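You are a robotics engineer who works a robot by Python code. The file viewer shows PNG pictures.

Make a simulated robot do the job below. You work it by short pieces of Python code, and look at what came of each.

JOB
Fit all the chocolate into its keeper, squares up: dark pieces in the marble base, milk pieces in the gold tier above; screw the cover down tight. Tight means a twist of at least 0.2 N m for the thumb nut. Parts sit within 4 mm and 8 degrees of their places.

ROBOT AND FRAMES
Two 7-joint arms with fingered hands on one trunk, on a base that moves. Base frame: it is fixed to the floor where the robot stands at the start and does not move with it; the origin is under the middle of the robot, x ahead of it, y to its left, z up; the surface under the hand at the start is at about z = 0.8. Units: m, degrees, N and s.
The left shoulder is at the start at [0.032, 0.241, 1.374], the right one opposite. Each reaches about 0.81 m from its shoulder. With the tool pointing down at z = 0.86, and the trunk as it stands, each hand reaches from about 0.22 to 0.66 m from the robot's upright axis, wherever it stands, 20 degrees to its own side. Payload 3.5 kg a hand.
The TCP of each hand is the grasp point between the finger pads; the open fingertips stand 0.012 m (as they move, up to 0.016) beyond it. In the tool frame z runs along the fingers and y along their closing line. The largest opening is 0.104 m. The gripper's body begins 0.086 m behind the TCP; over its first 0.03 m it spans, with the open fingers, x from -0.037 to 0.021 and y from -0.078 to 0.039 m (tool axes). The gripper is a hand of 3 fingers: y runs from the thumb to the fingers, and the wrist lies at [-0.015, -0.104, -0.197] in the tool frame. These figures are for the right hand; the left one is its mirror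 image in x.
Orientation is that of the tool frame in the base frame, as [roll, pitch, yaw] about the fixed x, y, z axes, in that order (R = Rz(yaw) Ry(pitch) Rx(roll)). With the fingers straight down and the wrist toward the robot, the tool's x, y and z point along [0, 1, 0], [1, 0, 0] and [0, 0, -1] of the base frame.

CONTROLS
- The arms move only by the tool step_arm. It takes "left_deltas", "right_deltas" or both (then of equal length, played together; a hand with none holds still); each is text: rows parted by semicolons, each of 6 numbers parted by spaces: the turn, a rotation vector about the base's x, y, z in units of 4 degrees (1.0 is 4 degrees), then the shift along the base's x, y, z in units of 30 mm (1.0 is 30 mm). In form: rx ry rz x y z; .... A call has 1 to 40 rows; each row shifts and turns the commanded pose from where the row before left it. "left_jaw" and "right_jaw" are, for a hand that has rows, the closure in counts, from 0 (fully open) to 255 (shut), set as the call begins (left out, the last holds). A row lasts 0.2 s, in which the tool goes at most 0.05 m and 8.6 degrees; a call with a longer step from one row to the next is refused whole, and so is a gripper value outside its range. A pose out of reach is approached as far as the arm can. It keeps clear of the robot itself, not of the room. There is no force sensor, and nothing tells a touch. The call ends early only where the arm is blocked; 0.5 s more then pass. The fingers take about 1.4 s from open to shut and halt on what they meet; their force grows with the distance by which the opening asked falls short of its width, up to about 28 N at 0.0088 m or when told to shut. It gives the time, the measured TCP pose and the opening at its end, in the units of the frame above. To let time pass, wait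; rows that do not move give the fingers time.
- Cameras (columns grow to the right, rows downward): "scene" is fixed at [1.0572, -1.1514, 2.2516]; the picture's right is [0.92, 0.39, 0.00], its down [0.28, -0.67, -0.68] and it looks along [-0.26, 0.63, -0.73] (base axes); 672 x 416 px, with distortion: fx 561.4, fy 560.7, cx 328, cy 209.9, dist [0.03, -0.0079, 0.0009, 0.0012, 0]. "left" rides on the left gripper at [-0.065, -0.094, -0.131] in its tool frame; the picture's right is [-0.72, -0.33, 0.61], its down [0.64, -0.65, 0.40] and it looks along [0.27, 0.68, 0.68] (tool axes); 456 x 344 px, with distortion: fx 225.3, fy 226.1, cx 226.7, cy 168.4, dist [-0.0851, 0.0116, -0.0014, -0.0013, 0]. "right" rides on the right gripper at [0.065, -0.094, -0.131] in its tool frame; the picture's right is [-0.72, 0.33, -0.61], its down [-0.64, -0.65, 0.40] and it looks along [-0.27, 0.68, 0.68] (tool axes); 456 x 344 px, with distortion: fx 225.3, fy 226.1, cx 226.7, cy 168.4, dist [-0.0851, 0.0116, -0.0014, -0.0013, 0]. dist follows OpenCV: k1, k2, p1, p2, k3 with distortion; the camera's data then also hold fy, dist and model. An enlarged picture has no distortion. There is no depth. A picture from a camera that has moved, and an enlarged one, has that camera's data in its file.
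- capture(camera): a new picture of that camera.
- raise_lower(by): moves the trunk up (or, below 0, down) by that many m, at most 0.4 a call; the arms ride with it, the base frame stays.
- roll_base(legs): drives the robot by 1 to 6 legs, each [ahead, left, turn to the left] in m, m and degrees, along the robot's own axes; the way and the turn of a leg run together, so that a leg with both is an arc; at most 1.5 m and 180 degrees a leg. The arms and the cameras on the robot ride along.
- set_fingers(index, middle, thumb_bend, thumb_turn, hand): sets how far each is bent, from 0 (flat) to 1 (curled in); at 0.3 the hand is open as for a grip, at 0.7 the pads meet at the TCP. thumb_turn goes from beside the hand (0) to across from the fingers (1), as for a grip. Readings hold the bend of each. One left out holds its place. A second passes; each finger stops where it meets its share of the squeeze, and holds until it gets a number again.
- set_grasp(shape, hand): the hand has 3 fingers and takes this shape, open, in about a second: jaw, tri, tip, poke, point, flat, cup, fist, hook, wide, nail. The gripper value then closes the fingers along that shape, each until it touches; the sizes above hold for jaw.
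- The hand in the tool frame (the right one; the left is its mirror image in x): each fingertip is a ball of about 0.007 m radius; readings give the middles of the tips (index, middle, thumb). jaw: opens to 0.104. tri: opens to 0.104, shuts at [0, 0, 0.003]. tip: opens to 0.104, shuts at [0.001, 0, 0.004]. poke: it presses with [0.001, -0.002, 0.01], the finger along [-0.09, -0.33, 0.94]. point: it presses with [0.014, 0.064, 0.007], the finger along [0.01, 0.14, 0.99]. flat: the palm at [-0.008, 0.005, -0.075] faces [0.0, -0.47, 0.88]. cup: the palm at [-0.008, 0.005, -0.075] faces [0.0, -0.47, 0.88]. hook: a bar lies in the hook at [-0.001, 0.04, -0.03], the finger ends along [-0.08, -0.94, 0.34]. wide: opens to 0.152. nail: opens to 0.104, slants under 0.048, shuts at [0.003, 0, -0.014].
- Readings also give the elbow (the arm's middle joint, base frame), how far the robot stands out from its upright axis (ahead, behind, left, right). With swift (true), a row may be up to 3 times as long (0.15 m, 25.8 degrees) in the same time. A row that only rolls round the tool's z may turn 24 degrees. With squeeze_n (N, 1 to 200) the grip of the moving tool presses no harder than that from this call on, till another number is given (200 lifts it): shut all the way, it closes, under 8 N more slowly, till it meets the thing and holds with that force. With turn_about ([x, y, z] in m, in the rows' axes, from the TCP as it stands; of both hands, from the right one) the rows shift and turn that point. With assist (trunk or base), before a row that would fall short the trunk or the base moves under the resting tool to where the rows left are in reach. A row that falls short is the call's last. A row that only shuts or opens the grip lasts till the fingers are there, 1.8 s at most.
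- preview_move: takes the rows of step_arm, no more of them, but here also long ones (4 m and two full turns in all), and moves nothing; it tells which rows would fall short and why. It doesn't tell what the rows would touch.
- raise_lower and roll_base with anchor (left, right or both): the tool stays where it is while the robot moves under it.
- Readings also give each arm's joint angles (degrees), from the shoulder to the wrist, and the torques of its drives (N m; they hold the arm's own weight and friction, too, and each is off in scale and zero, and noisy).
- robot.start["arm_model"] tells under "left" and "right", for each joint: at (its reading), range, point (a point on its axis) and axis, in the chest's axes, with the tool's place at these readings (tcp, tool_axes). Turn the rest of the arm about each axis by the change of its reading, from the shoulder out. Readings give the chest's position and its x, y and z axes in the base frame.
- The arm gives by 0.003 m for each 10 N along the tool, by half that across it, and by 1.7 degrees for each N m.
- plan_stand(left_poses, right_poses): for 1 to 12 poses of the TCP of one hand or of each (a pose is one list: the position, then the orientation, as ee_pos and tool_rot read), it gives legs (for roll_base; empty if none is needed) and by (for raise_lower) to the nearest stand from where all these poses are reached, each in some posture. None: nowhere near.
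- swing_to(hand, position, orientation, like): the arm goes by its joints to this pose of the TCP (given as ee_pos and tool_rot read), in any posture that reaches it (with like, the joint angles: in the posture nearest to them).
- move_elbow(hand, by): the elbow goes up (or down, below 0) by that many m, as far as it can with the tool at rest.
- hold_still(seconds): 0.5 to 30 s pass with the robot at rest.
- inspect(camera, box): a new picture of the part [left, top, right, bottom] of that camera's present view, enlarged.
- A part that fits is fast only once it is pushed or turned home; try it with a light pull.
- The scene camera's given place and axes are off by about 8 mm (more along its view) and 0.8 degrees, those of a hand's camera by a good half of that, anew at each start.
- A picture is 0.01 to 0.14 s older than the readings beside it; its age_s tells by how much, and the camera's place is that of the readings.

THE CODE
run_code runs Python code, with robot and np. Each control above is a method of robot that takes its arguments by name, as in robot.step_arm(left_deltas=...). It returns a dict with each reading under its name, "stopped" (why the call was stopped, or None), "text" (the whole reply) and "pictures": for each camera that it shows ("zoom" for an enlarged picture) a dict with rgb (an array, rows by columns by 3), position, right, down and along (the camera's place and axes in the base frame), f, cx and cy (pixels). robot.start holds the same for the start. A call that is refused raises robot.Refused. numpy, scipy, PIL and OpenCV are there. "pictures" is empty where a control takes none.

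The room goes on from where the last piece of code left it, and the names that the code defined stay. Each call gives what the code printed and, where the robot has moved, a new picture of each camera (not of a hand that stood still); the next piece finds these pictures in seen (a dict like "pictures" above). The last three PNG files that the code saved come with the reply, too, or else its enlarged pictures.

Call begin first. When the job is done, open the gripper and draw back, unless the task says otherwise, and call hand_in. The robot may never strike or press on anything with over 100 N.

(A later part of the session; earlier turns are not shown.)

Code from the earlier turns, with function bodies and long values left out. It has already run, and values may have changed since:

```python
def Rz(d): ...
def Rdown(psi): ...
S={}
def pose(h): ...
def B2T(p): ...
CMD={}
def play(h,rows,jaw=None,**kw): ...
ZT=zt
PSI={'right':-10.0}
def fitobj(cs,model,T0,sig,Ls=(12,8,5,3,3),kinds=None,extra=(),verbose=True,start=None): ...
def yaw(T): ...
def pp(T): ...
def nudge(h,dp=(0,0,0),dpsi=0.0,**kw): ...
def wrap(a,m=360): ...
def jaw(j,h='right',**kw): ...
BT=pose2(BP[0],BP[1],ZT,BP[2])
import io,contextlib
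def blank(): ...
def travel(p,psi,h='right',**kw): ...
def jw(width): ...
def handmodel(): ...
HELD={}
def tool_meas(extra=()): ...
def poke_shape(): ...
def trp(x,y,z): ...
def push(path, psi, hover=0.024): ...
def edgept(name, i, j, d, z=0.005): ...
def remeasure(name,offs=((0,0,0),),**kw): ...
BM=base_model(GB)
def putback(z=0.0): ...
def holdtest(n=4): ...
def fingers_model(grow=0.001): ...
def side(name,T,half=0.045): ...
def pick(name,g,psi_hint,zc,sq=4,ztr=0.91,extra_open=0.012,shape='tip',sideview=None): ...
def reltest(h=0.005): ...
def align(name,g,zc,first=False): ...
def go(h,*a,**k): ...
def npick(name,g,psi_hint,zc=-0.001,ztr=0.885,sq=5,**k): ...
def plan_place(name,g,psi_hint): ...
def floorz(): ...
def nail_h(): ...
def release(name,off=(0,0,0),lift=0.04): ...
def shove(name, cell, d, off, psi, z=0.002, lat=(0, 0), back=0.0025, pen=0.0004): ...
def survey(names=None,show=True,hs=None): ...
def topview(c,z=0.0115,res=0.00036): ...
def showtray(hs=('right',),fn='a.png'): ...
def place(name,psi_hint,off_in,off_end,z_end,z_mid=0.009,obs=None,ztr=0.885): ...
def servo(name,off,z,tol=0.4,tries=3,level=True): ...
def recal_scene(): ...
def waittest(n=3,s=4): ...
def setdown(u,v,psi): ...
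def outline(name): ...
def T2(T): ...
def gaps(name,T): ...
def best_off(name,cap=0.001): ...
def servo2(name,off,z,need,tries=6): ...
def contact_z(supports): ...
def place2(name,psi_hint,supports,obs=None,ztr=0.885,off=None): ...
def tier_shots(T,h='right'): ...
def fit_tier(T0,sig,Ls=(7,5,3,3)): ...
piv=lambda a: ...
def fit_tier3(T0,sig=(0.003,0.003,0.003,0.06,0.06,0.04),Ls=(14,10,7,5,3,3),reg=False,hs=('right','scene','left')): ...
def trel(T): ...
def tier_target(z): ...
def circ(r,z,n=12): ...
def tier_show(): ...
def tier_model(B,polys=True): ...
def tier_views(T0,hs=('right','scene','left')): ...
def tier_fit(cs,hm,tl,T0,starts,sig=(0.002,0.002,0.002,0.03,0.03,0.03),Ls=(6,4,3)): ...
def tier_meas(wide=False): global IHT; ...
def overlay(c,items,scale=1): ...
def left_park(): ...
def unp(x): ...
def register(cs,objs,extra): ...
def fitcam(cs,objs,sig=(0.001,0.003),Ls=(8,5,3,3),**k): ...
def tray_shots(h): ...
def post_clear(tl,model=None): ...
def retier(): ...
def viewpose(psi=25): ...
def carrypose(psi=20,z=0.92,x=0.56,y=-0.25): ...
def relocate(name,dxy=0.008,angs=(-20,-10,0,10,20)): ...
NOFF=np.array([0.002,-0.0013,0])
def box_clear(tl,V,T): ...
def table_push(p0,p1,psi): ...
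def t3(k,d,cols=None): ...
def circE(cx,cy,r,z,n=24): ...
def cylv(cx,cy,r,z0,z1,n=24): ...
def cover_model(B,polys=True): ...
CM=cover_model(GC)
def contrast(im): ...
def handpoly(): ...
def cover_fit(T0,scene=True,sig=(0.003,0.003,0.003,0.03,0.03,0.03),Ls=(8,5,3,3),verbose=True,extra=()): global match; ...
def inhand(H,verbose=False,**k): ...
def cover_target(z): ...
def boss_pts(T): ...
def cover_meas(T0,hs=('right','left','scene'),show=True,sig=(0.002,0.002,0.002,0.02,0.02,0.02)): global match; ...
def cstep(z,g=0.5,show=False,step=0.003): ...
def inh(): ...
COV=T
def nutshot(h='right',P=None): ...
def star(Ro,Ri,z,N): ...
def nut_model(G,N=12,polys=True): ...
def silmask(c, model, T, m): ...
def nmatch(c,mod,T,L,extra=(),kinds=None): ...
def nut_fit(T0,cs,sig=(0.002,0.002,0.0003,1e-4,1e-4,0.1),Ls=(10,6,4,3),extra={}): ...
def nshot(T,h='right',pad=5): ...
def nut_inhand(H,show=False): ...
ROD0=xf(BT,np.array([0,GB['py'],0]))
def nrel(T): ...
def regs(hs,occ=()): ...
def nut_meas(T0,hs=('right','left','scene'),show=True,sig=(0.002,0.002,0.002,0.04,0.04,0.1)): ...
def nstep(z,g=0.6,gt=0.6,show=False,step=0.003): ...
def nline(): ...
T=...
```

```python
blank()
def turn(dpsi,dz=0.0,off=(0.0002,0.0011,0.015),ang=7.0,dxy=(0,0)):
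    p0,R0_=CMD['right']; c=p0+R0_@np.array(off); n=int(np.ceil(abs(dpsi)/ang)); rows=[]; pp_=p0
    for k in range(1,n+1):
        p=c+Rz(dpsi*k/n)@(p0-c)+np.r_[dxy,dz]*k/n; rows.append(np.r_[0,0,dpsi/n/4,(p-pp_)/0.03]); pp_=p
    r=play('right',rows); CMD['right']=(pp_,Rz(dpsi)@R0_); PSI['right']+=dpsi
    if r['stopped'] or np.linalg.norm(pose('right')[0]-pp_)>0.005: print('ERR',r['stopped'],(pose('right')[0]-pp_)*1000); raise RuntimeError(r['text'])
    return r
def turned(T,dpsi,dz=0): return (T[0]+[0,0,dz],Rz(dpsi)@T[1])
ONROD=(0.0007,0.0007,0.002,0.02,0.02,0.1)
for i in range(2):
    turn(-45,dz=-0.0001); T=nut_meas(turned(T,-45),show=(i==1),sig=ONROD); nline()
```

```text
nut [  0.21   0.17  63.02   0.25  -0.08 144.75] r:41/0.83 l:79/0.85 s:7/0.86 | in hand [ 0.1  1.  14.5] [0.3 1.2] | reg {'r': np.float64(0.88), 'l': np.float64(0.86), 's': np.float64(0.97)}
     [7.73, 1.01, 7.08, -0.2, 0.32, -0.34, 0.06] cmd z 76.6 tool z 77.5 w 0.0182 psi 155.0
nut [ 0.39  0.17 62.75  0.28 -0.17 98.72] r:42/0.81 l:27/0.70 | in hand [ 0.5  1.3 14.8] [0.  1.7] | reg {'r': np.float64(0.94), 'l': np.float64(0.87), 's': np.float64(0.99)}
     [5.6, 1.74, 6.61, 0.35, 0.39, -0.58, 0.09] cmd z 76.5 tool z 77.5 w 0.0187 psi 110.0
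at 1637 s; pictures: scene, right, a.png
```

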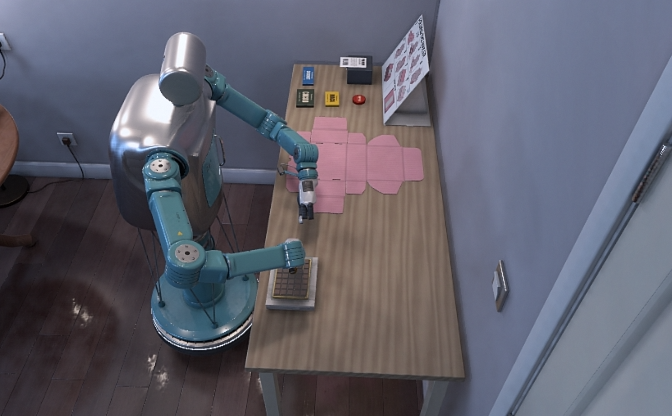

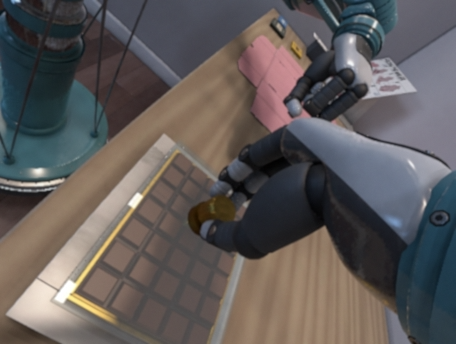

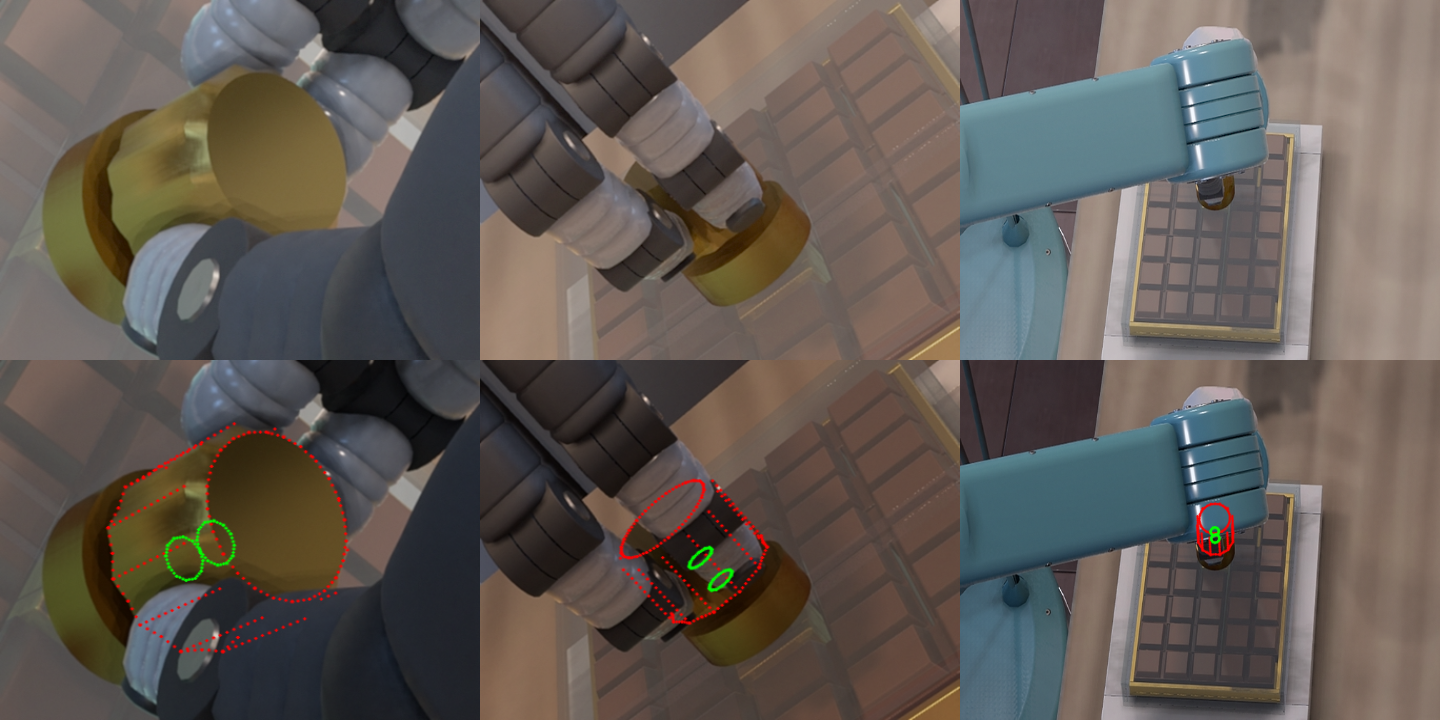

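```python
blank()
for i,d in enumerate((-45,-45,-40)):
    turn(d,dz=0.001*d/360); T=nut_meas(turned(T,d,0.001*d/360),show=(i==2),sig=ONROD); nline()
print(S['right_joint angles'],B2T(S['right_elbow']))
```

```text
nut [ 0.32  0.   62.74  0.15 -0.06 53.4 ] r:43/0.84 l:81/0.86 s:79/0.97 | in hand [ 1.   1.3 14.9] [0.1 1.7] | reg {'r': np.float64(0.93), 'l': np.float64(0.87), 's': np.float64(0.94)}
     [4.04, 1.35, 6.64, 1.04, 0.13, 0.24, 0.04] cmd z 76.4 tool z 77.5 w 0.0187 psi 65.0
nut [ 0.31 -0.13 62.6   0.13 -0.04  9.29] r:43/0.79 l:87/0.69 s:70/0.99 | in hand [ 0.8  1.4 15. ] [0.4 1.9] | reg {'r': np.float64(0.89), 'l': np.float64(0.85), 's': np.float64(0.94)}
     [3.72, 0.78, 6.15, 2.3, -0.14, 0.31, -0.01] cmd z 76.3 tool z 77.5 w 0.0184 psi 20.0
nut [  0.24  -0.2   62.46  -0.06  -0.11 -30.84] r:51/0.88 l:84/0.76 s:58/0.81 | in hand [ 1.   1.3 15. ] [0.4 1.6] | reg {'r': np.float64(0.87), 'l': np.float64(0.83), 's': np.float64(0.95)}
     [5.65, 0.32, 6.88, 1.52, -0.43, 0.35, 0.02] cmd z 76.2 tool z 77.5 w 0.0179 psi -20.0
[86.6, 63.3, -99.5, 135.3, 36.0, -96.2, 116.0] [ 0.2303551  -0.59773384  1.129     ]
at 1642 s; pictures: scene, right, a.png
```

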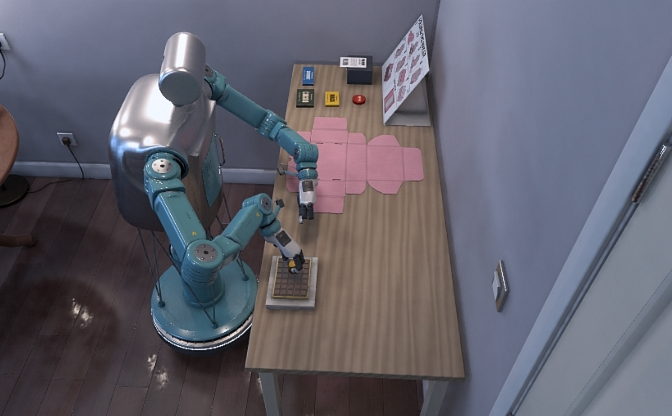

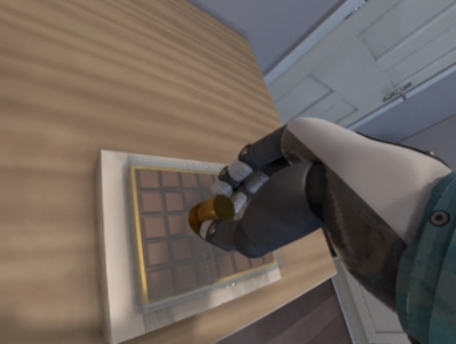

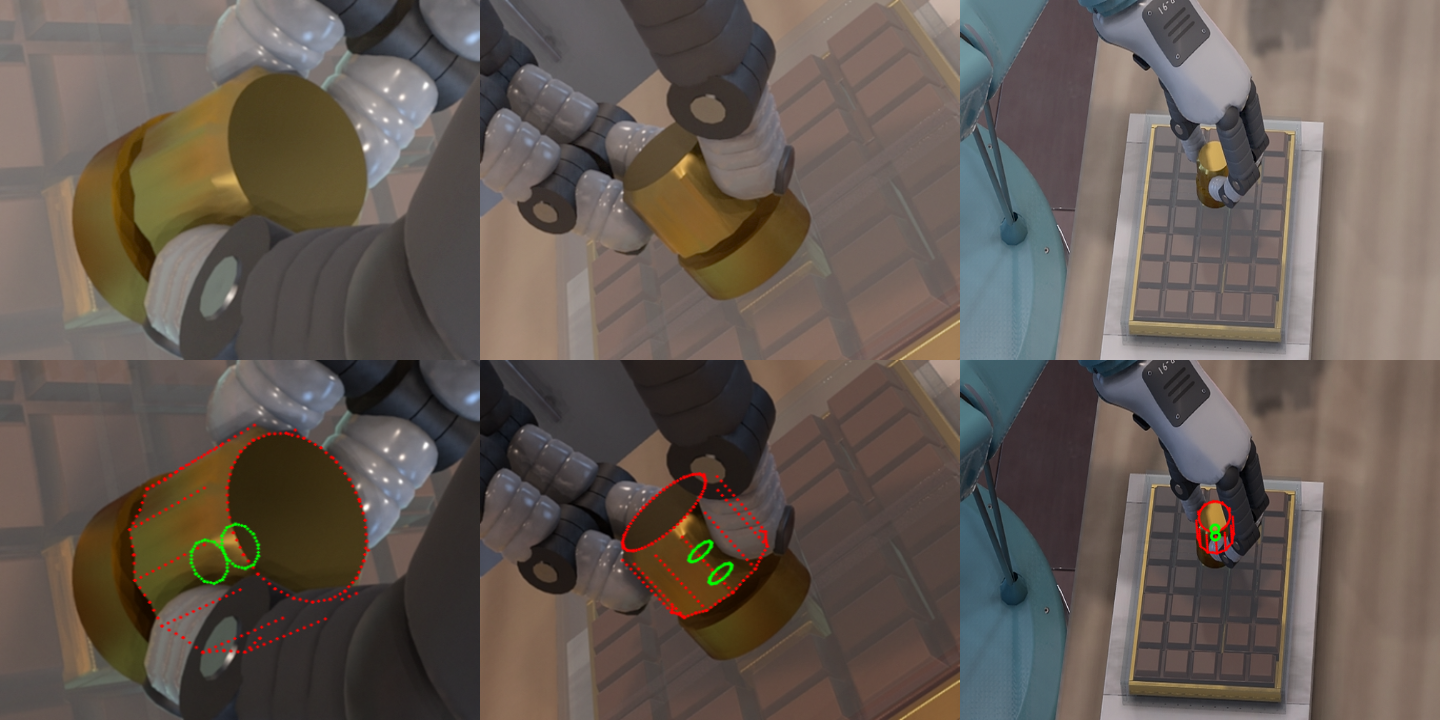

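```python
blank()
OFF=np.array([0.0003,0.0010,0.0145])
def release():
    jaw(jw(0.030),squeeze_n=8); jaw(jw(0.040))
def centre(T,psi,iters=2,tol=0.0004):
    for i in range(iters+1):
        T=nut_meas(T,show=False,sig=ONROD); tl=HELD['tl']
        want=np.r_[ROD0[:2]+NOFF,T[0][2]]-tl[1]@OFF; e=want-tl[0]
        if np.linalg.norm(e)<tol or i==iters: break
        nudge('right',e*0.65,step=0.003)
    print('   centring error',(e*1000).round(2)); return T
NOFF=np.array([0.0002,0.0001])
def regrip(T,start=185,sq=12):
    # flute valley under the thumb
    v=yaw(T)+15; psi=v+30*np.round((start-v)/30)
    travel(np.r_[ROD0[:2]+NOFF,T[0][2]]-Rdown(psi)@OFF,psi,ang=8)
    T=centre(T,psi)
    jaw(jw(0.029),squeeze_n=6); jaw(255,squeeze_n=6); jaw(255,squeeze_n=sq)
    return T
nudge('right',[0,0,0.001])
release(); T=nut_meas(T,show=False,sig=ONROD); nline()
T=regrip(T); T=nut_meas(T,show=True,sig=ONROD); nline()
```

```text
nut [  0.07  -0.08  62.5    0.17  -0.41 -31.07] r:119/0.85 l:119/0.64 s:86/0.83 | in hand [ 0.4  1.7 15.7] [0.3 1.9] | reg {'r': np.float64(0.86), 'l': np.float64(0.81), 's': np.float64(0.95)}
     [6.06, 1.45, 6.11, 0.59, -0.5, -0.22, -0.01] cmd z 77.2 tool z 78.2 w 0.0395 psi -20.0
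nut [  0.13   0.1   62.51   0.09   0.12 -31.06] r:115/0.70 l:120/0.75 s:122/0.92 | in hand [-0.8  1.8 15.8] [0.  1.5] | reg {'r': np.float64(0.88), 'l': np.float64(0.83), 's': np.float64(0.93)}
nut [  0.15   0.07  62.51   0.06   0.22 -30.99] r:115/0.73 l:121/0.72 s:122/0.93 | in hand [ 0.2  1.9 14.4] [-0.   1.6] | reg {'r': np.float64(0.88), 'l': np.float64(0.83), 's': np.float64(0.92)}
nut [  0.16   0.09  62.5    0.     0.21 -31.09] r:114/0.68 l:121/0.83 s:122/0.93 | in hand [ 0.1  1.  14.4] [-0.   1.6] | reg {'r': np.float64(0.88), 'l': np.float64(0.82), 's': np.float64(0.92)}
   centring error [0.08 0.18 0.1 ]
nut [  0.04   0.14  62.49   0.27   0.18 -31.04] r:48/0.67 l:97/0.87 s:77/0.99 | in hand [ 0.1  1.2 14.4] [-0.1  1.4] | reg {'r': np.float64(0.88), 'l': np.float64(0.82), 's': np.float64(0.94)}
     [8.93, -0.42, 6.08, -0.65, 0.21, -0.74, 0.01] cmd z 76.2 tool z 76.9 w 0.0165 psi 193.9
at 1654 s; pictures: scene, right, a.png
```

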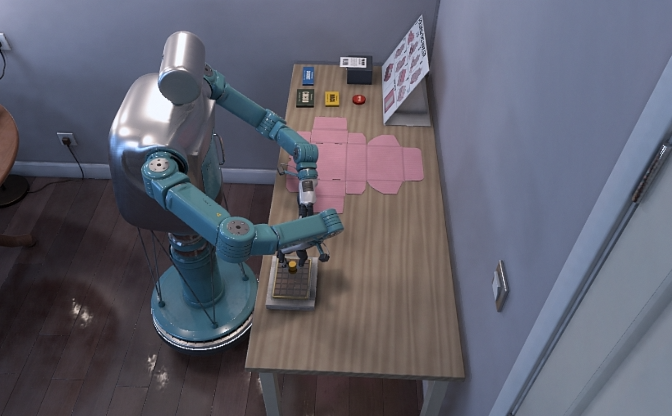

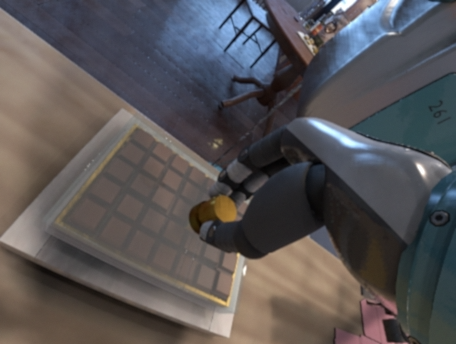

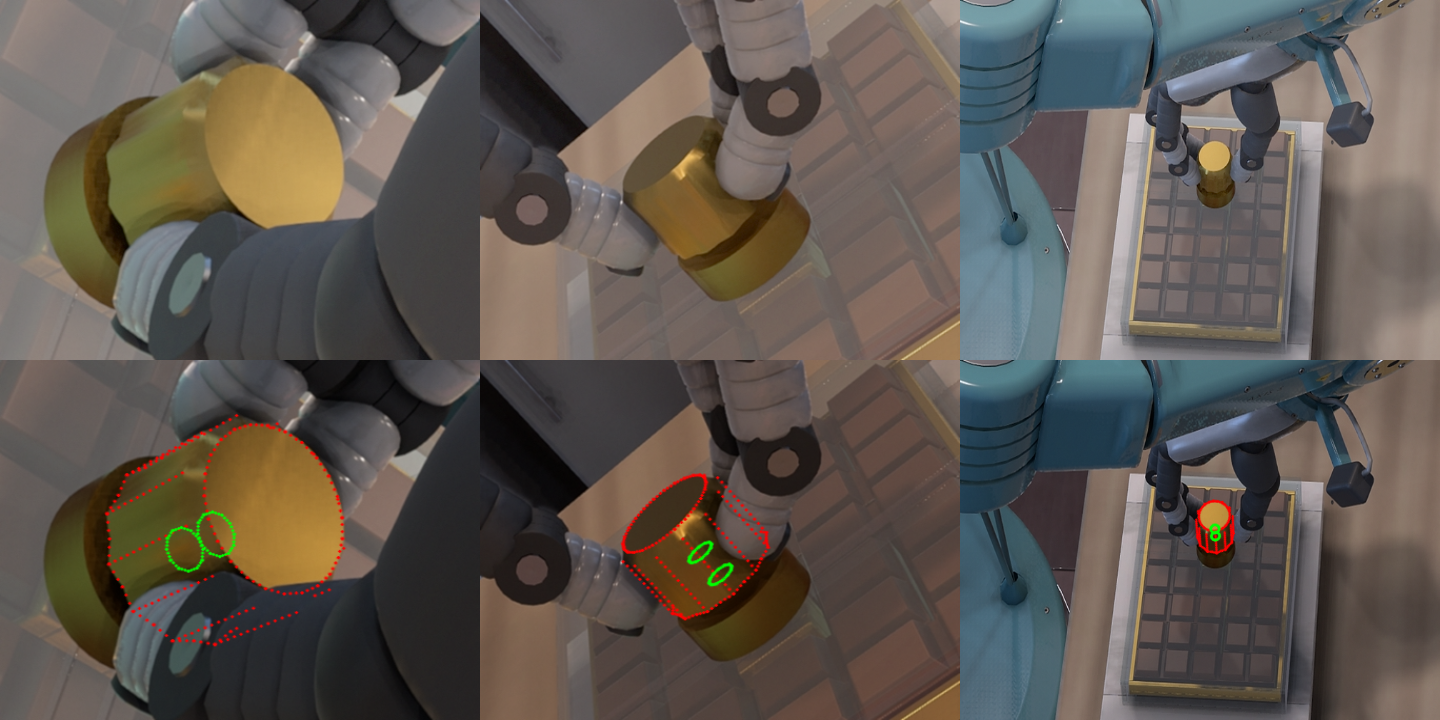

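```python
blank()
def stroke(T,total=-210,parts=2,show=False):
    for i in range(parts):
        d=total/parts; turn(d,dz=0.001*d/360,off=OFF); T=nut_meas(turned(T,d,0.001*d/360),show=show and i==parts-1,sig=ONROD); nline()
    return T
def untilt():
    Rm=pose('right')[1]; rv=np.degrees(np.cross(Rm[:,2],[0,0,-1.])); print('   tilt',rv.round(2))
    if np.linalg.norm(rv)>0.6: play('right',[np.r_[rv/4,0,0,0]])
T=stroke(T); release(); untilt(); T=regrip(T)
T=stroke(T); release(); untilt(); T=regrip(T)
T=stroke(T,show=True)
```

```text
nut [   0.21    0.09   62.29    0.29   -0.13 -135.45] r:50/0.78 l:74/0.76 s:65/0.72 | in hand [ 0.9  0.9 14.8] [0.  1.5] | reg {'r': np.float64(0.91), 'l': np.float64(0.87), 's': np.float64(0.97)}
     [6.79, 0.62, 8.55, 0.22, 0.33, 0.94, 0.01] cmd z 75.9 tool z 77.0 w 0.0159 psi 88.9
nut [  0.19  -0.05  61.93  -0.04  -0.27 120.09] r:54/0.87 l:86/0.73 s:63/0.84 | in hand [ 0.5 -0.2 14.9] [-0.2  1.6] | reg {'r': np.float64(0.88), 'l': np.float64(0.82), 's': np.float64(0.95)}
     [7.01, 1.0, 8.3, -0.17, -1.29, -0.36, 0.05] cmd z 75.6 tool z 76.8 w 0.0157 psi -16.1
   tilt [0.35 1.56 0.  ]
nut [  0.14   0.08  61.94   0.08   0.2  120.84] r:116/0.67 l:119/0.72 s:122/0.91 | in hand [-0.7  3.3 15.4] [-0.1 -0.1] | reg {'r': np.float64(0.87), 'l': np.float64(0.82), 's': np.float64(0.93)}
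nut [  0.15   0.08  61.94   0.01   0.28 120.77] r:119/0.65 l:120/0.71 s:122/0.91 | in hand [-0.1  2.2 15.4] [-0.2 -0.1] | reg {'r': np.float64(0.88), 'l': np.float64(0.81), 's': np.float64(0.93)}
nut [  0.13   0.11  61.97   0.1    0.34 120.9 ] r:110/0.62 l:122/0.71 s:122/0.91 | in hand [-0.2  1.2 14.5] [-0.2 -0.1] | reg {'r': np.float64(0.87), 'l': np.float64(0.81), 's': np.float64(0.93)}
   centring error [-0.22  0.35 -0.03]
nut [ 0.28  0.05 61.66  0.28  0.06 16.64] r:46/0.98 l:73/0.77 s:63/0.75 | in hand [-0.5  1.1 14.3] [0.1 0.2] | reg {'r': np.float64(0.92), 'l': np.float64(0.88), 's': np.float64(0.97)}
     [6.06, 1.32, 7.42, 0.04, 0.17, 0.41, -0.04] cmd z 75.0 tool z 76.0 w 0.017 psi 90.1
nut [  0.25  -0.13  61.3    0.03  -0.17 -87.81] r:40/0.97 l:75/0.68 s:70/0.83 | in hand [-0.   1.  14.5] [0.  0.1] | reg {'r': np.float64(0.86), 'l': np.float64(0.81), 's': np.float64(0.94)}
     [5.54, 1.08, 5.74, 0.73, -0.48, -0.69, -0.01] cmd z 74.7 tool z 75.8 w 0.0166 psi -14.9
   tilt [-0.32 -0.02 -0.  ]
nut [  0.11   0.09  61.33   0.08   0.37 -86.9 ] r:112/0.70 l:122/0.79 s:122/0.91 | in hand [-1.6  4.2 15.2] [-0.5 -0.2] | reg {'r': np.float64(0.88), 'l': np.float64(0.81), 's': np.float64(0.92)}
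nut [  0.14   0.08  61.34   0.04   0.3  -87.23] r:115/0.70 l:122/0.81 s:122/0.96 | in hand [-0.4  2.4 14.6] [-0.4 -0.1] | reg {'r': np.float64(0.87), 'l': np.float64(0.82), 's': np.float64(0.92)}
nut [  0.13   0.1   61.33   0.02   0.34 -87.22] r:113/0.65 l:121/0.83 s:122/0.97 | in hand [-0.6  1.3 14.4] [-0.4 -0.1] | reg {'r': np.float64(0.88), 'l': np.float64(0.81), 's': np.float64(0.93)}
   centring error [-0.43  0.72  0.08]
nut [  0.22   0.05  61.11   0.31   0.1  169.14] r:46/0.87 l:71/0.83 s:58/0.78 | in hand [ 0.4  0.8 14.3] [0.  0.1] | reg {'r': np.float64(0.91), 'l': np.float64(0.87), 's': np.float64(0.97)}
     [6.12, 0.68, 7.39, 0.07, 0.3, 0.3, -0.06] cmd z 75.0 tool z 75.4 w 0.0168 psi 92.2
nut [ 0.19 -0.1  60.74  0.1  -0.21 65.74] r:42/1.00 l:90/0.77 s:69/0.84 | in hand [ 0.4  0.3 14.4] [0.2 0.4] | reg {'r': np.float64(0.86), 'l': np.float64(0.84), 's': np.float64(0.95)}
     [5.88, 0.34, 7.15, 0.04, -0.62, -0.27, 0.0] cmd z 74.7 tool z 75.1 w 0.0174 psi -12.8
at 1699 s; pictures: scene, right, a.png
```

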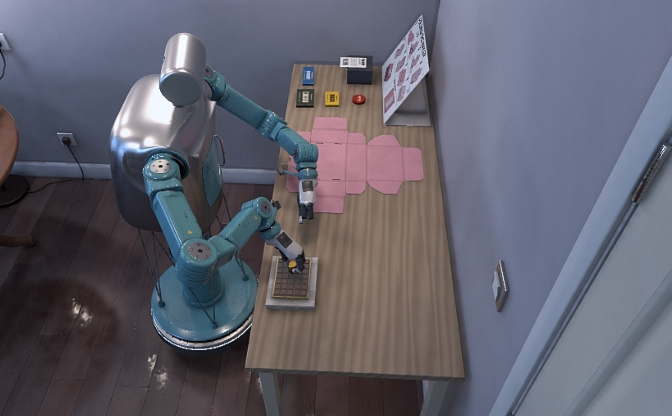

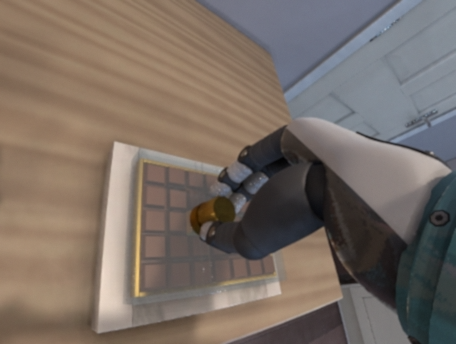

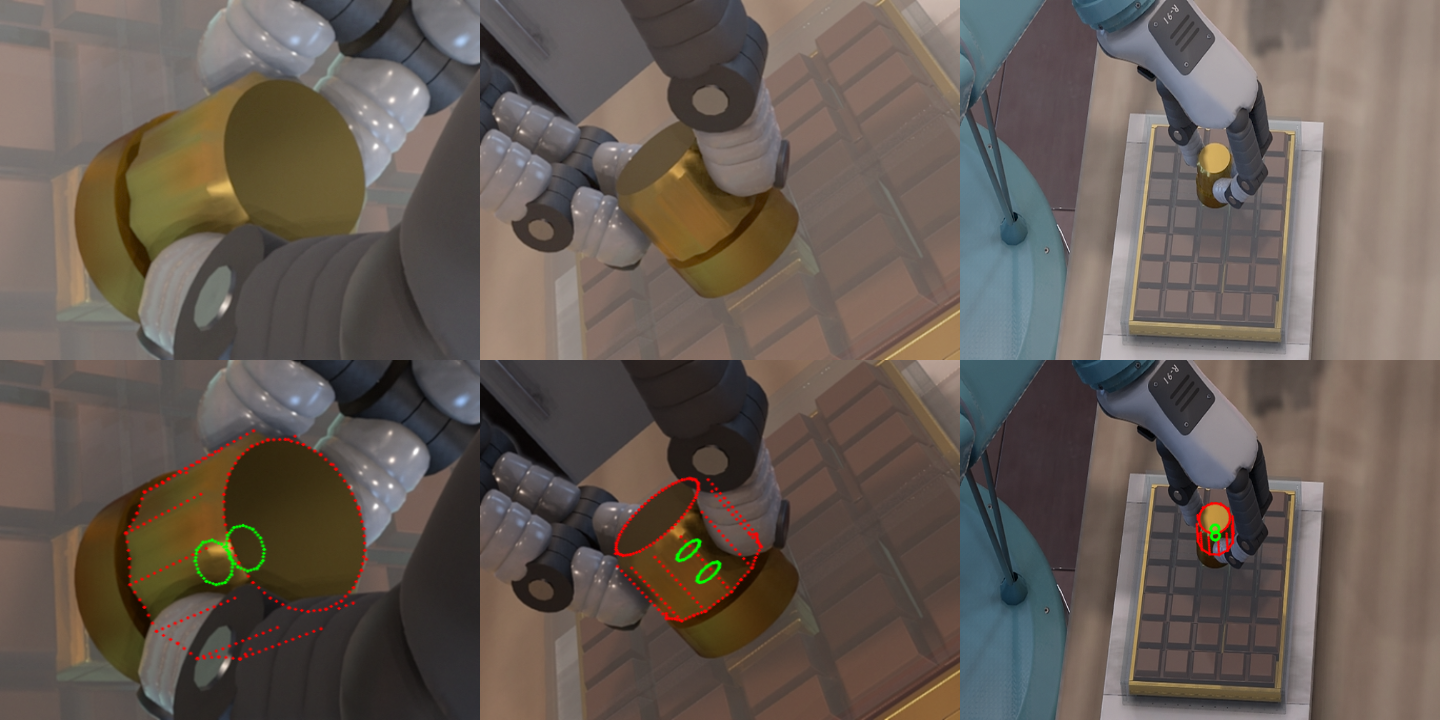

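```python
blank()
release(); untilt(); T=regrip(T)
T=stroke(T); release(); untilt(); T=regrip(T)
T=stroke(T,parts=3,show=True)
```

```text
tilt [-0.15  0.24  0.  ]
nut [ 0.13  0.05 60.73  0.45  0.02 66.66] r:110/0.70 l:91/0.78 s:124/0.73 | in hand [ 0.4  4.  14.6] [-0.3 -0.2] | reg {'r': np.float64(0.88), 'l': np.float64(0.85), 's': np.float64(0.94)}
nut [ 0.03  0.07 60.73  0.54  0.07 67.38] r:111/0.77 l:97/0.84 s:124/0.78 | in hand [ 1.2  1.9 14.6] [-0.4 -0.4] | reg {'r': np.float64(0.89), 'l': np.float64(0.84), 's': np.float64(0.93)}
nut [ 0.09  0.04 60.71  0.52  0.06 67.15] r:115/0.75 l:97/0.76 s:124/0.74 | in hand [ 0.4  2.4 14.7] [-0.4 -0.3] | reg {'r': np.float64(0.88), 'l': np.float64(0.84), 's': np.float64(0.94)}
   centring error [-1.23  0.2  -0.18]
nut [  0.27  -0.02  60.49   0.14  -0.07 -35.33] r:45/0.89 l:82/0.82 s:81/0.94 | in hand [ 0.9  1.9 15. ] [ 0.1 -0.1] | reg {'r': np.float64(0.92), 'l': np.float64(0.87), 's': np.float64(0.95)}
     [4.58, -0.26, 7.19, 0.68, 0.06, 0.79, 0.01] cmd z 74.8 tool z 75.5 w 0.0169 psi 65.7
nut [   0.11   -0.12   60.18    0.17   -0.11 -137.42] r:45/0.93 l:77/0.84 s:46/0.96 | in hand [ 0.6  0.8 14.9] [0.4 0.2] | reg {'r': np.float64(0.82), 'l': np.float64(0.84), 's': np.float64(0.95)}
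     [7.62, 0.3, 7.56, -0.69, -1.01, -0.51, 0.09] cmd z 74.5 tool z 75.1 w 0.0172 psi -39.3
   tilt [-0.37  0.18  0.  ]
nut [   0.07    0.07   60.17    0.44    0.02 -137.36] r:107/0.71 l:92/0.97 s:122/0.83 | in hand [ 0.3  5.7 14.9] [-0.4 -0.3] | reg {'r': np.float64(0.88), 'l': np.float64(0.83), 's': np.float64(0.92)}
nut [   0.06    0.1    60.15    0.5    -0.07 -136.56] r:111/0.72 l:99/0.94 s:122/0.88 | in hand [-0.1  3.5 14.7] [-0.3 -0.4] | reg {'r': np.float64(0.88), 'l': np.float64(0.82), 's': np.float64(0.92)}
nut [   0.01    0.11   60.18    0.53   -0.13 -136.55] r:108/0.74 l:107/0.84 s:122/0.94 | in hand [-0.2  1.3 14.8] [-0.2 -0.5] | reg {'r': np.float64(0.88), 'l': np.float64(0.82), 's': np.float64(0.93)}
   centring error [-0.09  0.53 -0.31]
nut [  0.39   0.11  60.     0.36  -0.26 155.04] r:41/0.90 l:22/0.64 | in hand [-0.5  1.1 14.8] [-0.  -0.4] | reg {'r': np.float64(0.93), 'l': np.float64(0.86), 's': np.float64(0.97)}
     [6.21, -0.26, 7.44, -0.04, 0.38, 0.29, 0.01] cmd z 74.1 tool z 74.8 w 0.0193 psi 107.6
nut [ 0.33 -0.14 59.82  0.17  0.09 88.1 ] r:40/0.80 l:82/0.87 s:77/1.00 | in hand [-0.3  1.3 15. ] [-0.   0.2] | reg {'r': np.float64(0.88), 'l': np.float64(0.87), 's': np.float64(0.94)}
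     [4.61, -0.51, 6.87, 0.08, -0.29, 0.21, -0.09] cmd z 73.9 tool z 74.9 w 0.0193 psi 37.6
ERR None [ 5.08842974 -0.37549275  1.49214384]
Traceback (most recent call last):
  File "code145", line 4, in <module>
    T=stroke(T,parts=3,show=True)
  File "code144", line 4, in stroke
    d=total/parts; turn(d,dz=0.001*d/360,off=OFF); T=nut_meas(turned(T,d,0.001*d/360),show=show and i==parts-1,sig=ONROD); nline()
                   ~~~~^^^^^^^^^^^^^^^^^^^^^^^^^^
  File "code141", line 7, in turn
    if r['stopped'] or np.linalg.norm(pose('right')[0]-pp_)>0.005: print('ERR',r['stopped'],(pose('right')[0]-pp_)*1000); raise RuntimeError(r['text'])
                                                                                                                          ^^^^^^^^^^^^^^^^^^^^^^^^^^^^^
RuntimeError: clock: 1735.8
left_ee_pos: [0.5205, -0.071, 0.8983]
left_tool_rot: [158.8, 0.4, 30.7]
left_width: 0.0
left_shape: fist
left_bend: [1.0, 1.0, 0.85, 0.84]
left_fingertips: [[-0.0053, -0.0049, -0.0581], [0.0087, -0.0071, -0.0577], [-0.0205, 0.0183, -0.0182]]
left_joint angles: [55.2, 6.9, -56.9, 90.4, 62.3, -53.8, -20.6]
left_joint torques: [10.88, -3.54, 4.4, 3.99, 0.37, 0.7, 0.08]
left_elbow: [0.2333, 0.245, 0.9719]
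right_ee_pos: [0.5398, -0.2291, 0.8746]
right_tool_rot: [-180.0, 0.0, 57.0]
right_width: 0.0184
right_shape: tri
right_bend: [0.63, 0.63, 0.62, 1.0]
right_fingertips: [[0.0087, 0.0153, 0.0043], [-0.0095, 0.0165, 0.004], [0.0016, -0.0172, 0.0026]]
right_joint angles: [92.6, 57.5, -104.8, 130.8, 45.2, -100.8, 129.3]
right_joint torques: [5.77, 0.26, 5.49, 0.72, 0.1, -0.91, -0.09]
right_elbow: [0.4393, -0.4563, 1.1397]
right joints allow a turn about the tool's z of: [50.0, -280.0]
trunk travel left (down, up): [-0.267, 0.487]
robot x, y, heading: [0.0316, -0.0981, 20.0]
stands out: [0.507, 0.24, 0.32, 0.546]
chest position: [0.0854, -0.0779, 1.1719]
chest axes: [[0.9275, 0.3395, -0.1562], [-0.3437, 0.9391, 0.0], [0.1467, 0.0537, 0.9877]]
at 1736 s; pictures: scene, right
```

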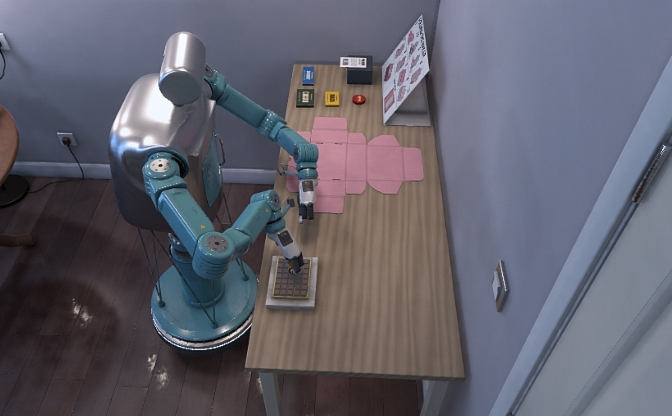

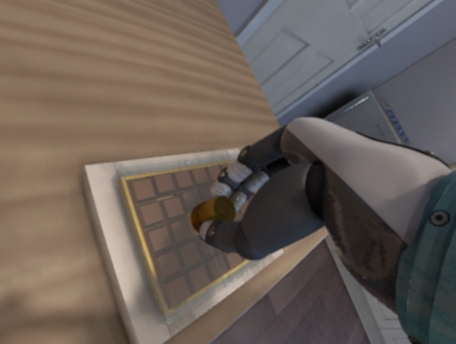

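```python
blank()
T=nut_meas(turned(T,-70,-0.0002),show=True,sig=ONROD); nline()
print(pose('right')[0],HELD['tl'][0],CMD['right'][0],ROD0)
CMD['right']=(0.5*(pose('right')[0]+HELD['tl'][0]),CMD['right'][1])
def base_check():
    hm=handmodel(); tl=pose('right'); cs=tray_shots('scene')
    Tb=fitobj(cs,BM,BT,(0.003,0.003,1e-5,1e-5,1e-5,0.05),Ls=(6,4,3),kinds=(0,),extra=[(hm,tl),(CM,COV)],verbose=False)
    print('   marble moved',((Tb[0]-BT[0])*1000).round(2),'yaw %.2f'%(yaw(Tb)-yaw(BT)),'q %.2f n %d'%(fitobj.q,fitobj.n)); return Tb
base_check();
```

```text
nut [  0.16  -0.23  59.61   0.01   0.05 142.8 ] r:42/0.74 l:78/0.64 s:56/0.93 | in hand [ 0.1  1.2 14.9] [ 0.1 -0.1] | reg {'r': np.float64(0.84), 'l': np.float64(0.84), 's': np.float64(0.96)}
     [5.77, 0.26, 5.49, 0.72, 0.1, -0.91, -0.09] cmd z 73.7 tool z 74.6 w 0.0184 psi -32.4
[ 0.5398 -0.2291  0.8746] [ 0.53914463 -0.22918554  0.87395147] [ 0.53471157 -0.22872451  0.87310786] [ 0.53999783 -0.22956271  0.79939602]
   marble moved [ 0.05 -0.12 -0.  ] yaw -0.03 q 1.00 n 97
at 1736 s; pictures: a.png
```

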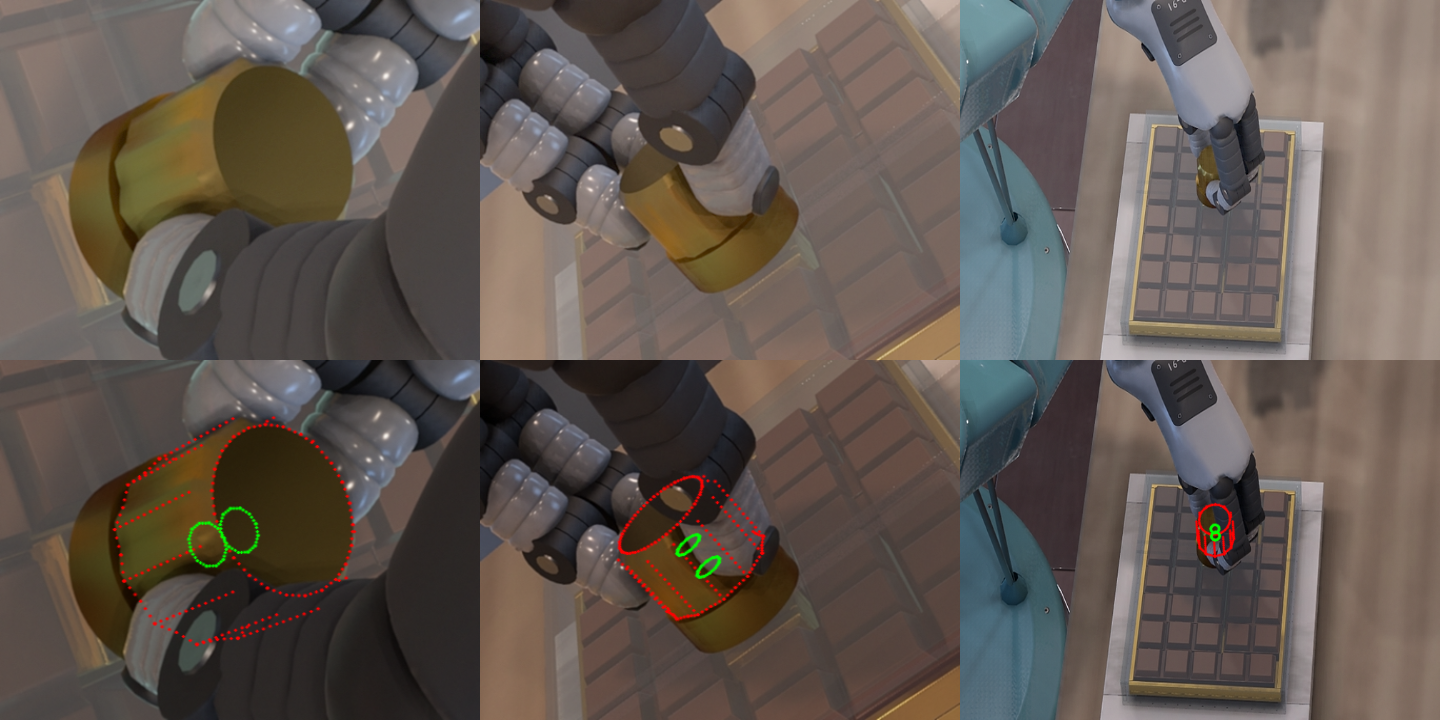

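```python
blank()
am=robot.start['arm_model']['right']
print(am.keys() if isinstance(am,dict) else am)
print(am)
```

```text
dict_keys(['at', 'range', 'point', 'axis', 'slides', 'tcp', 'tool_axes'])
{'at': [21.47, 10.17, -9.68, 124.38, 6.91, -105.3, 14.17], 'range': [[-66.0, 170.0], [-23.0, 147.0], [-147.0, 147.0], [2.0, 144.0], [-164.0, 164.0], [-115.0, 115.0], [-172.0, 172.0]], 'point': [[0.02, -0.1735, 0.0], [0.02, -0.2405, 0.0], [0.0526, -0.2565, -0.0829], [0.1553, -0.289, -0.2667], [0.229, -0.2695, -0.2124], [0.3356, -0.2247, -0.0625], [0.3701, -0.2247, -0.1053]], 'axis': [[0.0, -1.0, 0.0], [-0.9306, 0.0, -0.3659], [0.3602, -0.1765, -0.916], [0.0928, -0.9703, 0.2235], [0.5627, 0.2363, 0.7921], [0.1909, -0.9695, 0.1536], [0.6273, 0.0001, -0.7788]], 'slides': [False, False, False, False, False, False, False], 'tcp': [0.4463, -0.2096, -0.2563], 'tool_axes': [[-0.0003, 1.0, -0.0001], [0.9995, 0.0003, 0.0323], [0.0323, 0.0, -0.9995]]}
at 1736 s; pictures: none, as the robot has not moved
```

```python
blank()
def fixcmd(): CMD['right']=(0.5*(pose('right')[0]+HELD['tl'][0]),CMD['right'][1])
release(); untilt(); T=regrip(T); fixcmd()
def tstep(T,d,show=False):
    y0=yaw(T); turn(d,dz=0.001*d/360,off=OFF)
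    best=None
    for g in ([d] if abs(d)>15 else [d,0]):
        with contextlib.redirect_stdout(io.StringIO()) as f: Tn=nut_meas(turned(T,g,0.001*g/360),show=show,sig=ONROD)
        if best is None or nut_fit.q>best[0]: best=(nut_fit.q,Tn,nut_meas.H,nut_fit.info)
    T=best[1]; HELD['T']=T
    print('psi %.0f nut turned %.1f of %.0f z %.2f | hand'%(PSI['right'],wrap(yaw(T)-y0),d,nrel(T)[2]),(best[2][0]*1000).round(1),best[3],'| tq',S['right_joint torques'],'w',S['right_width'])
    return T
T=nut_meas(T,show=False,sig=ONROD); nline()
for d in (-40,-40,-30,-30): T=tstep(T,d)
```

```text
tilt [-0.14 -0.03 -0.  ]
nut [  0.14   0.13  59.66   0.04   0.08 137.16] r:120/0.78 l:122/0.93 s:123/0.94 | in hand [ 0.2  2.2 16.2] [ 0.1 -0.2] | reg {'r': np.float64(0.86), 'l': np.float64(0.82), 's': np.float64(0.92)}
nut [  0.16   0.1   59.66   0.08   0.05 136.99] r:117/0.70 l:122/0.93 s:123/0.98 | in hand [ 0.   1.1 14. ] [ 0.2 -0.2] | reg {'r': np.float64(0.86), 'l': np.float64(0.83), 's': np.float64(0.92)}
nut [  0.16   0.11  59.65   0.07   0.06 137.24] r:114/0.70 l:122/0.94 s:123/0.98 | in hand [-0.1  1.  14. ] [ 0.2 -0.1] | reg {'r': np.float64(0.87), 'l': np.float64(0.83), 's': np.float64(0.93)}
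   centring error [0.06 0.38 0.51]
nut [  0.11   0.13  59.62   0.18   0.05 137.5 ] r:40/0.75 l:88/0.91 s:74/0.96 | in hand [-0.6  1.5 13.8] [ 0.1 -0.3] | reg {'r': np.float64(0.88), 'l': np.float64(0.82), 's': np.float64(0.93)}
     [8.85, -1.33, 6.58, -0.51, 0.57, -0.56, -0.03] cmd z 73.7 tool z 73.5 w 0.018 psi 187.8
psi 148 nut turned -36.9 of -40 z 59.54 | hand [-0.4  1.6 13.9] r:43/0.84 l:70/0.63 | tq [8.66, -1.03, 8.24, -1.01, 0.5, -0.23, -0.06] w 0.0174
psi 108 nut turned -39.1 of -40 z 59.39 | hand [-0.5  1.6 14.4] r:41/0.83 l:25/0.64 | tq [7.54, -0.14, 8.84, -0.07, 0.53, 0.53, 0.02] w 0.0174
psi 78 nut turned -32.6 of -30 z 59.40 | hand [-0.3  1.7 14.7] r:39/0.95 l:79/0.77 s:78/0.87 | tq [6.8, 0.08, 9.25, 0.41, 0.21, 1.1, 0.03] w 0.018
psi 48 nut turned -30.9 of -30 z 59.24 | hand [-0.6  1.4 14.7] r:43/0.63 l:86/0.83 s:77/0.97 | tq [5.82, 0.43, 8.52, 0.19, -0.37, 0.59, -0.06] w 0.0172
at 1754 s; pictures: scene, right
```

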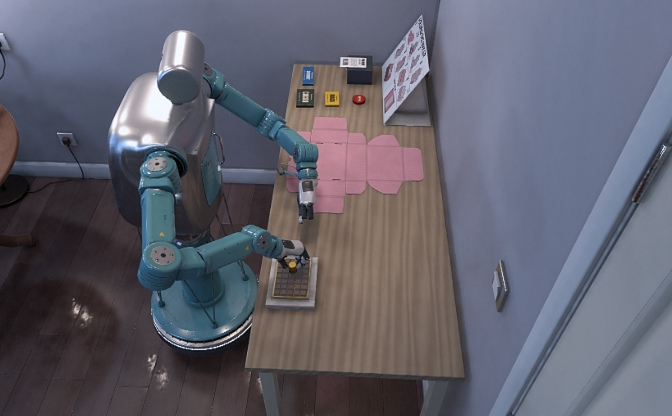

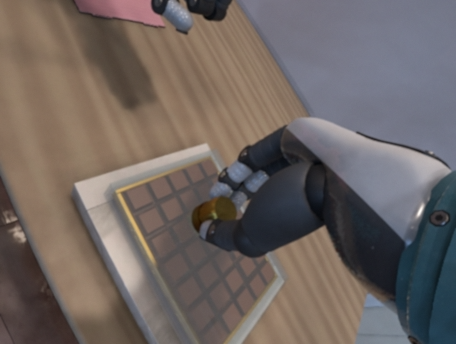

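```python
blank()
for i in range(8):
    y0=yaw(T); T=tstep(T,-10)
    if abs(S['right_joint torques'][6])>0.14 or abs(wrap(yaw(T)-y0))<5: break
T=nut_meas(T,show=True,sig=ONROD); base_check();
```

```text
psi 38 nut turned -8.3 of -10 z 59.23 | hand [-0.5  1.5 15. ] r:44/0.66 l:92/0.78 s:73/1.00 | tq [5.56, 0.98, 8.7, -0.62, -0.83, -0.08, -0.13] w 0.0172
psi 28 nut turned -5.8 of -10 z 59.20 | hand [-0.8  1.5 15.1] r:47/0.51 l:84/0.87 s:79/0.97 | tq [5.31, 0.92, 8.32, -0.08, -0.88, -0.2, -0.04] w 0.017
psi 18 nut turned -12.9 of -10 z 59.19 | hand [-0.8  1.4 15. ] r:47/0.72 l:87/0.93 s:78/0.90 | tq [5.24, 1.88, 8.01, 0.38, -0.82, -0.64, -0.08] w 0.0172
psi 8 nut turned -9.1 of -10 z 59.15 | hand [-0.9  1.5 15. ] r:48/0.81 l:87/0.94 s:86/0.83 | tq [5.66, 2.52, 7.9, 0.49, -0.84, -0.9, -0.05] w 0.0172
psi -2 nut turned -7.9 of -10 z 59.14 | hand [-1.1  1.3 14.7] r:38/0.82 l:89/0.88 s:84/0.86 | tq [6.44, 1.68, 7.19, 0.07, -0.74, -0.79, -0.02] w 0.0172
psi -12 nut turned -9.7 of -10 z 59.10 | hand [-0.9  1.2 15. ] r:39/0.97 l:70/0.91 s:77/0.79 | tq [5.94, 1.88, 6.8, 0.42, -0.54, -1.05, -0.03] w 0.0163
psi -22 nut turned -8.2 of -10 z 59.05 | hand [-0.9  1.2 15.2] r:39/1.00 l:69/0.94 s:65/0.77 | tq [6.45, 1.59, 6.41, 0.21, -0.47, -1.35, -0.04] w 0.0161
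psi -32 nut turned -9.5 of -10 z 59.05 | hand [-0.7  1.1 15. ] r:39/1.00 l:79/0.84 s:55/0.89 | tq [6.9, 1.65, 6.54, -0.03, -0.48, -1.54, -0.01] w 0.0162
nut [  0.16  -0.19  59.05   0.02   0.09 -74.05] r:39/0.97 l:77/0.86 s:56/0.88 | in hand [-0.7  1.1 15. ] [ 0.4 -0.1] | reg {'r': np.float64(0.84), 'l': np.float64(0.82), 's': np.float64(0.95)}
   marble moved [ 0.05 -0.13 -0.  ] yaw -0.03 q 1.00 n 97
at 1759 s; pictures: scene, right, a.png
```

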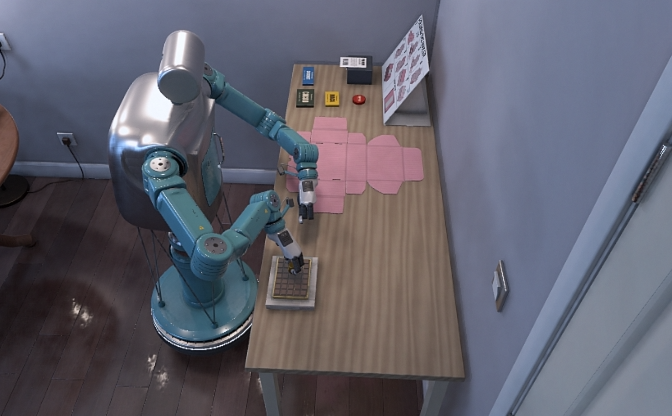

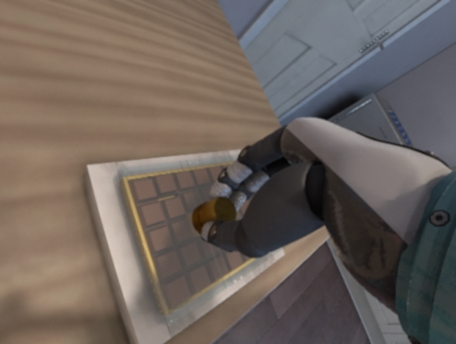

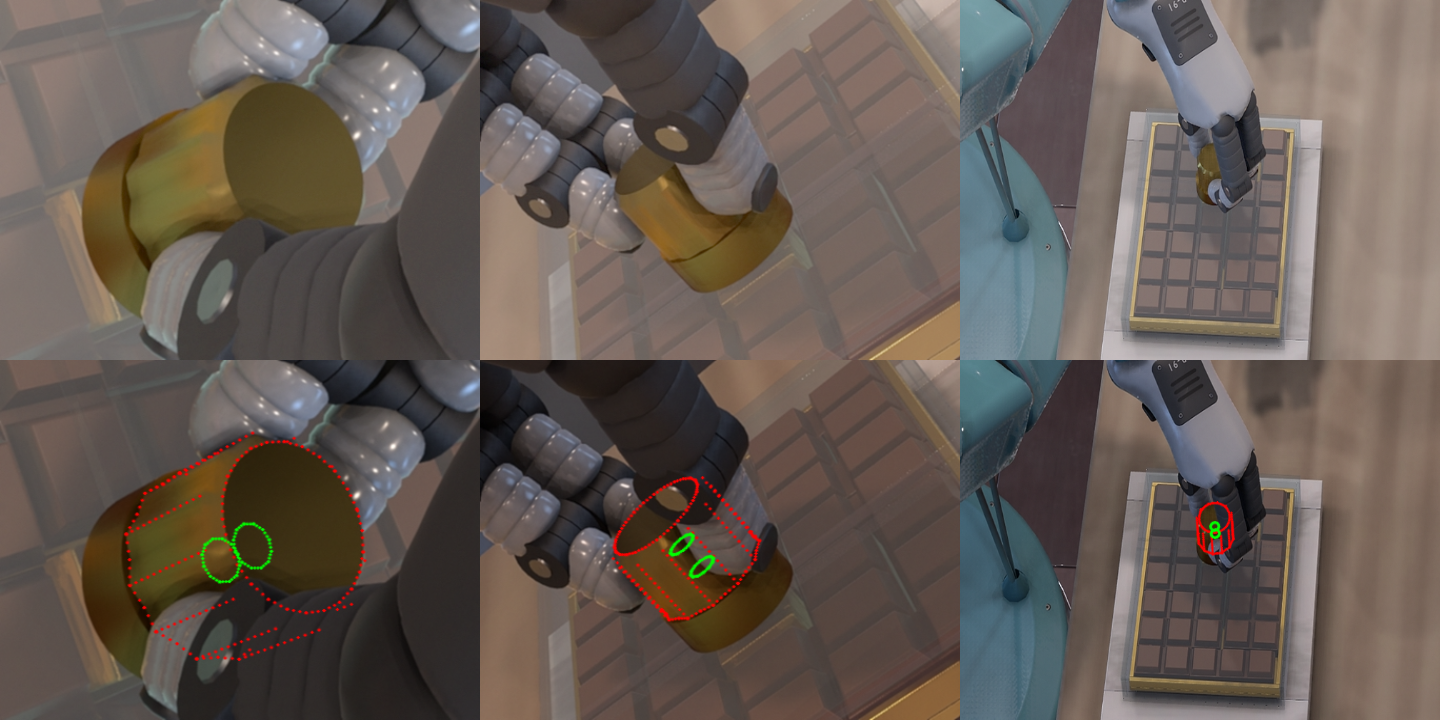

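```python
blank()
fixcmd(); release(); untilt(); T=regrip(T,start=190,sq=14); fixcmd()
T=nut_meas(T,show=False,sig=ONROD); nline()
for i in range(14):
    y0=yaw(T); T=tstep(T,-10)
    if abs(S['right_joint torques'][6])>0.16 or abs(wrap(yaw(T)-y0))<4: break
T=nut_meas(T,show=True,sig=ONROD); base_check();
```

```text
tilt [-0.31  0.08  0.  ]
nut [  0.09   0.1   59.15   0.39  -0.11 -73.57] r:114/0.83 l:102/0.94 s:123/0.91 | in hand [ 0.5  2.1 15.5] [-0.1 -0.2] | reg {'r': np.float64(0.88), 'l': np.float64(0.82), 's': np.float64(0.92)}
nut [  0.09   0.1   59.14   0.38  -0.11 -73.62] r:111/0.82 l:102/0.96 s:123/0.92 | in hand [ 0.3  2.1 14.5] [-0.1 -0.3] | reg {'r': np.float64(0.88), 'l': np.float64(0.81), 's': np.float64(0.92)}
nut [  0.09   0.16  59.15   0.44  -0.11 -73.18] r:112/0.79 l:105/0.94 s:123/0.94 | in hand [-0.1  1.2 14.3] [-0.  -0.4] | reg {'r': np.float64(0.87), 'l': np.float64(0.82), 's': np.float64(0.91)}
   centring error [0.01 0.32 0.17]
nut [  0.01   0.2   59.11   0.64  -0.13 -73.51] r:48/0.88 l:81/0.86 s:76/1.00 | in hand [-0.1  1.1 14.2] [-0.1 -0.6] | reg {'r': np.float64(0.88), 'l': np.float64(0.82), 's': np.float64(0.93)}
     [8.85, -0.29, 6.75, -0.81, 0.39, -0.56, -0.01] cmd z 73.6 tool z 73.3 w 0.0192 psi 181.0
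psi 171 nut turned -1.3 of -10 z 59.12 | hand [-0.3  1.2 14. ] r:48/0.81 l:77/0.91 s:78/0.96 | tq [8.77, -0.11, 7.02, -0.98, 0.37, -0.2, -0.02] w 0.0185
nut [  0.11   0.25  59.11   0.42  -0.41 -73.91] r:48/0.83 l:75/0.85 s:80/0.94 | in hand [-0.3  1.2 14. ] [ 0.2 -0.4] | reg {'r': np.float64(0.88), 'l': np.float64(0.84), 's': np.float64(0.94)}
   marble moved [ 0.07 -0.2  -0.  ] yaw -0.04 q 0.94 n 87
at 1772 s; pictures: scene, right, a.png
```

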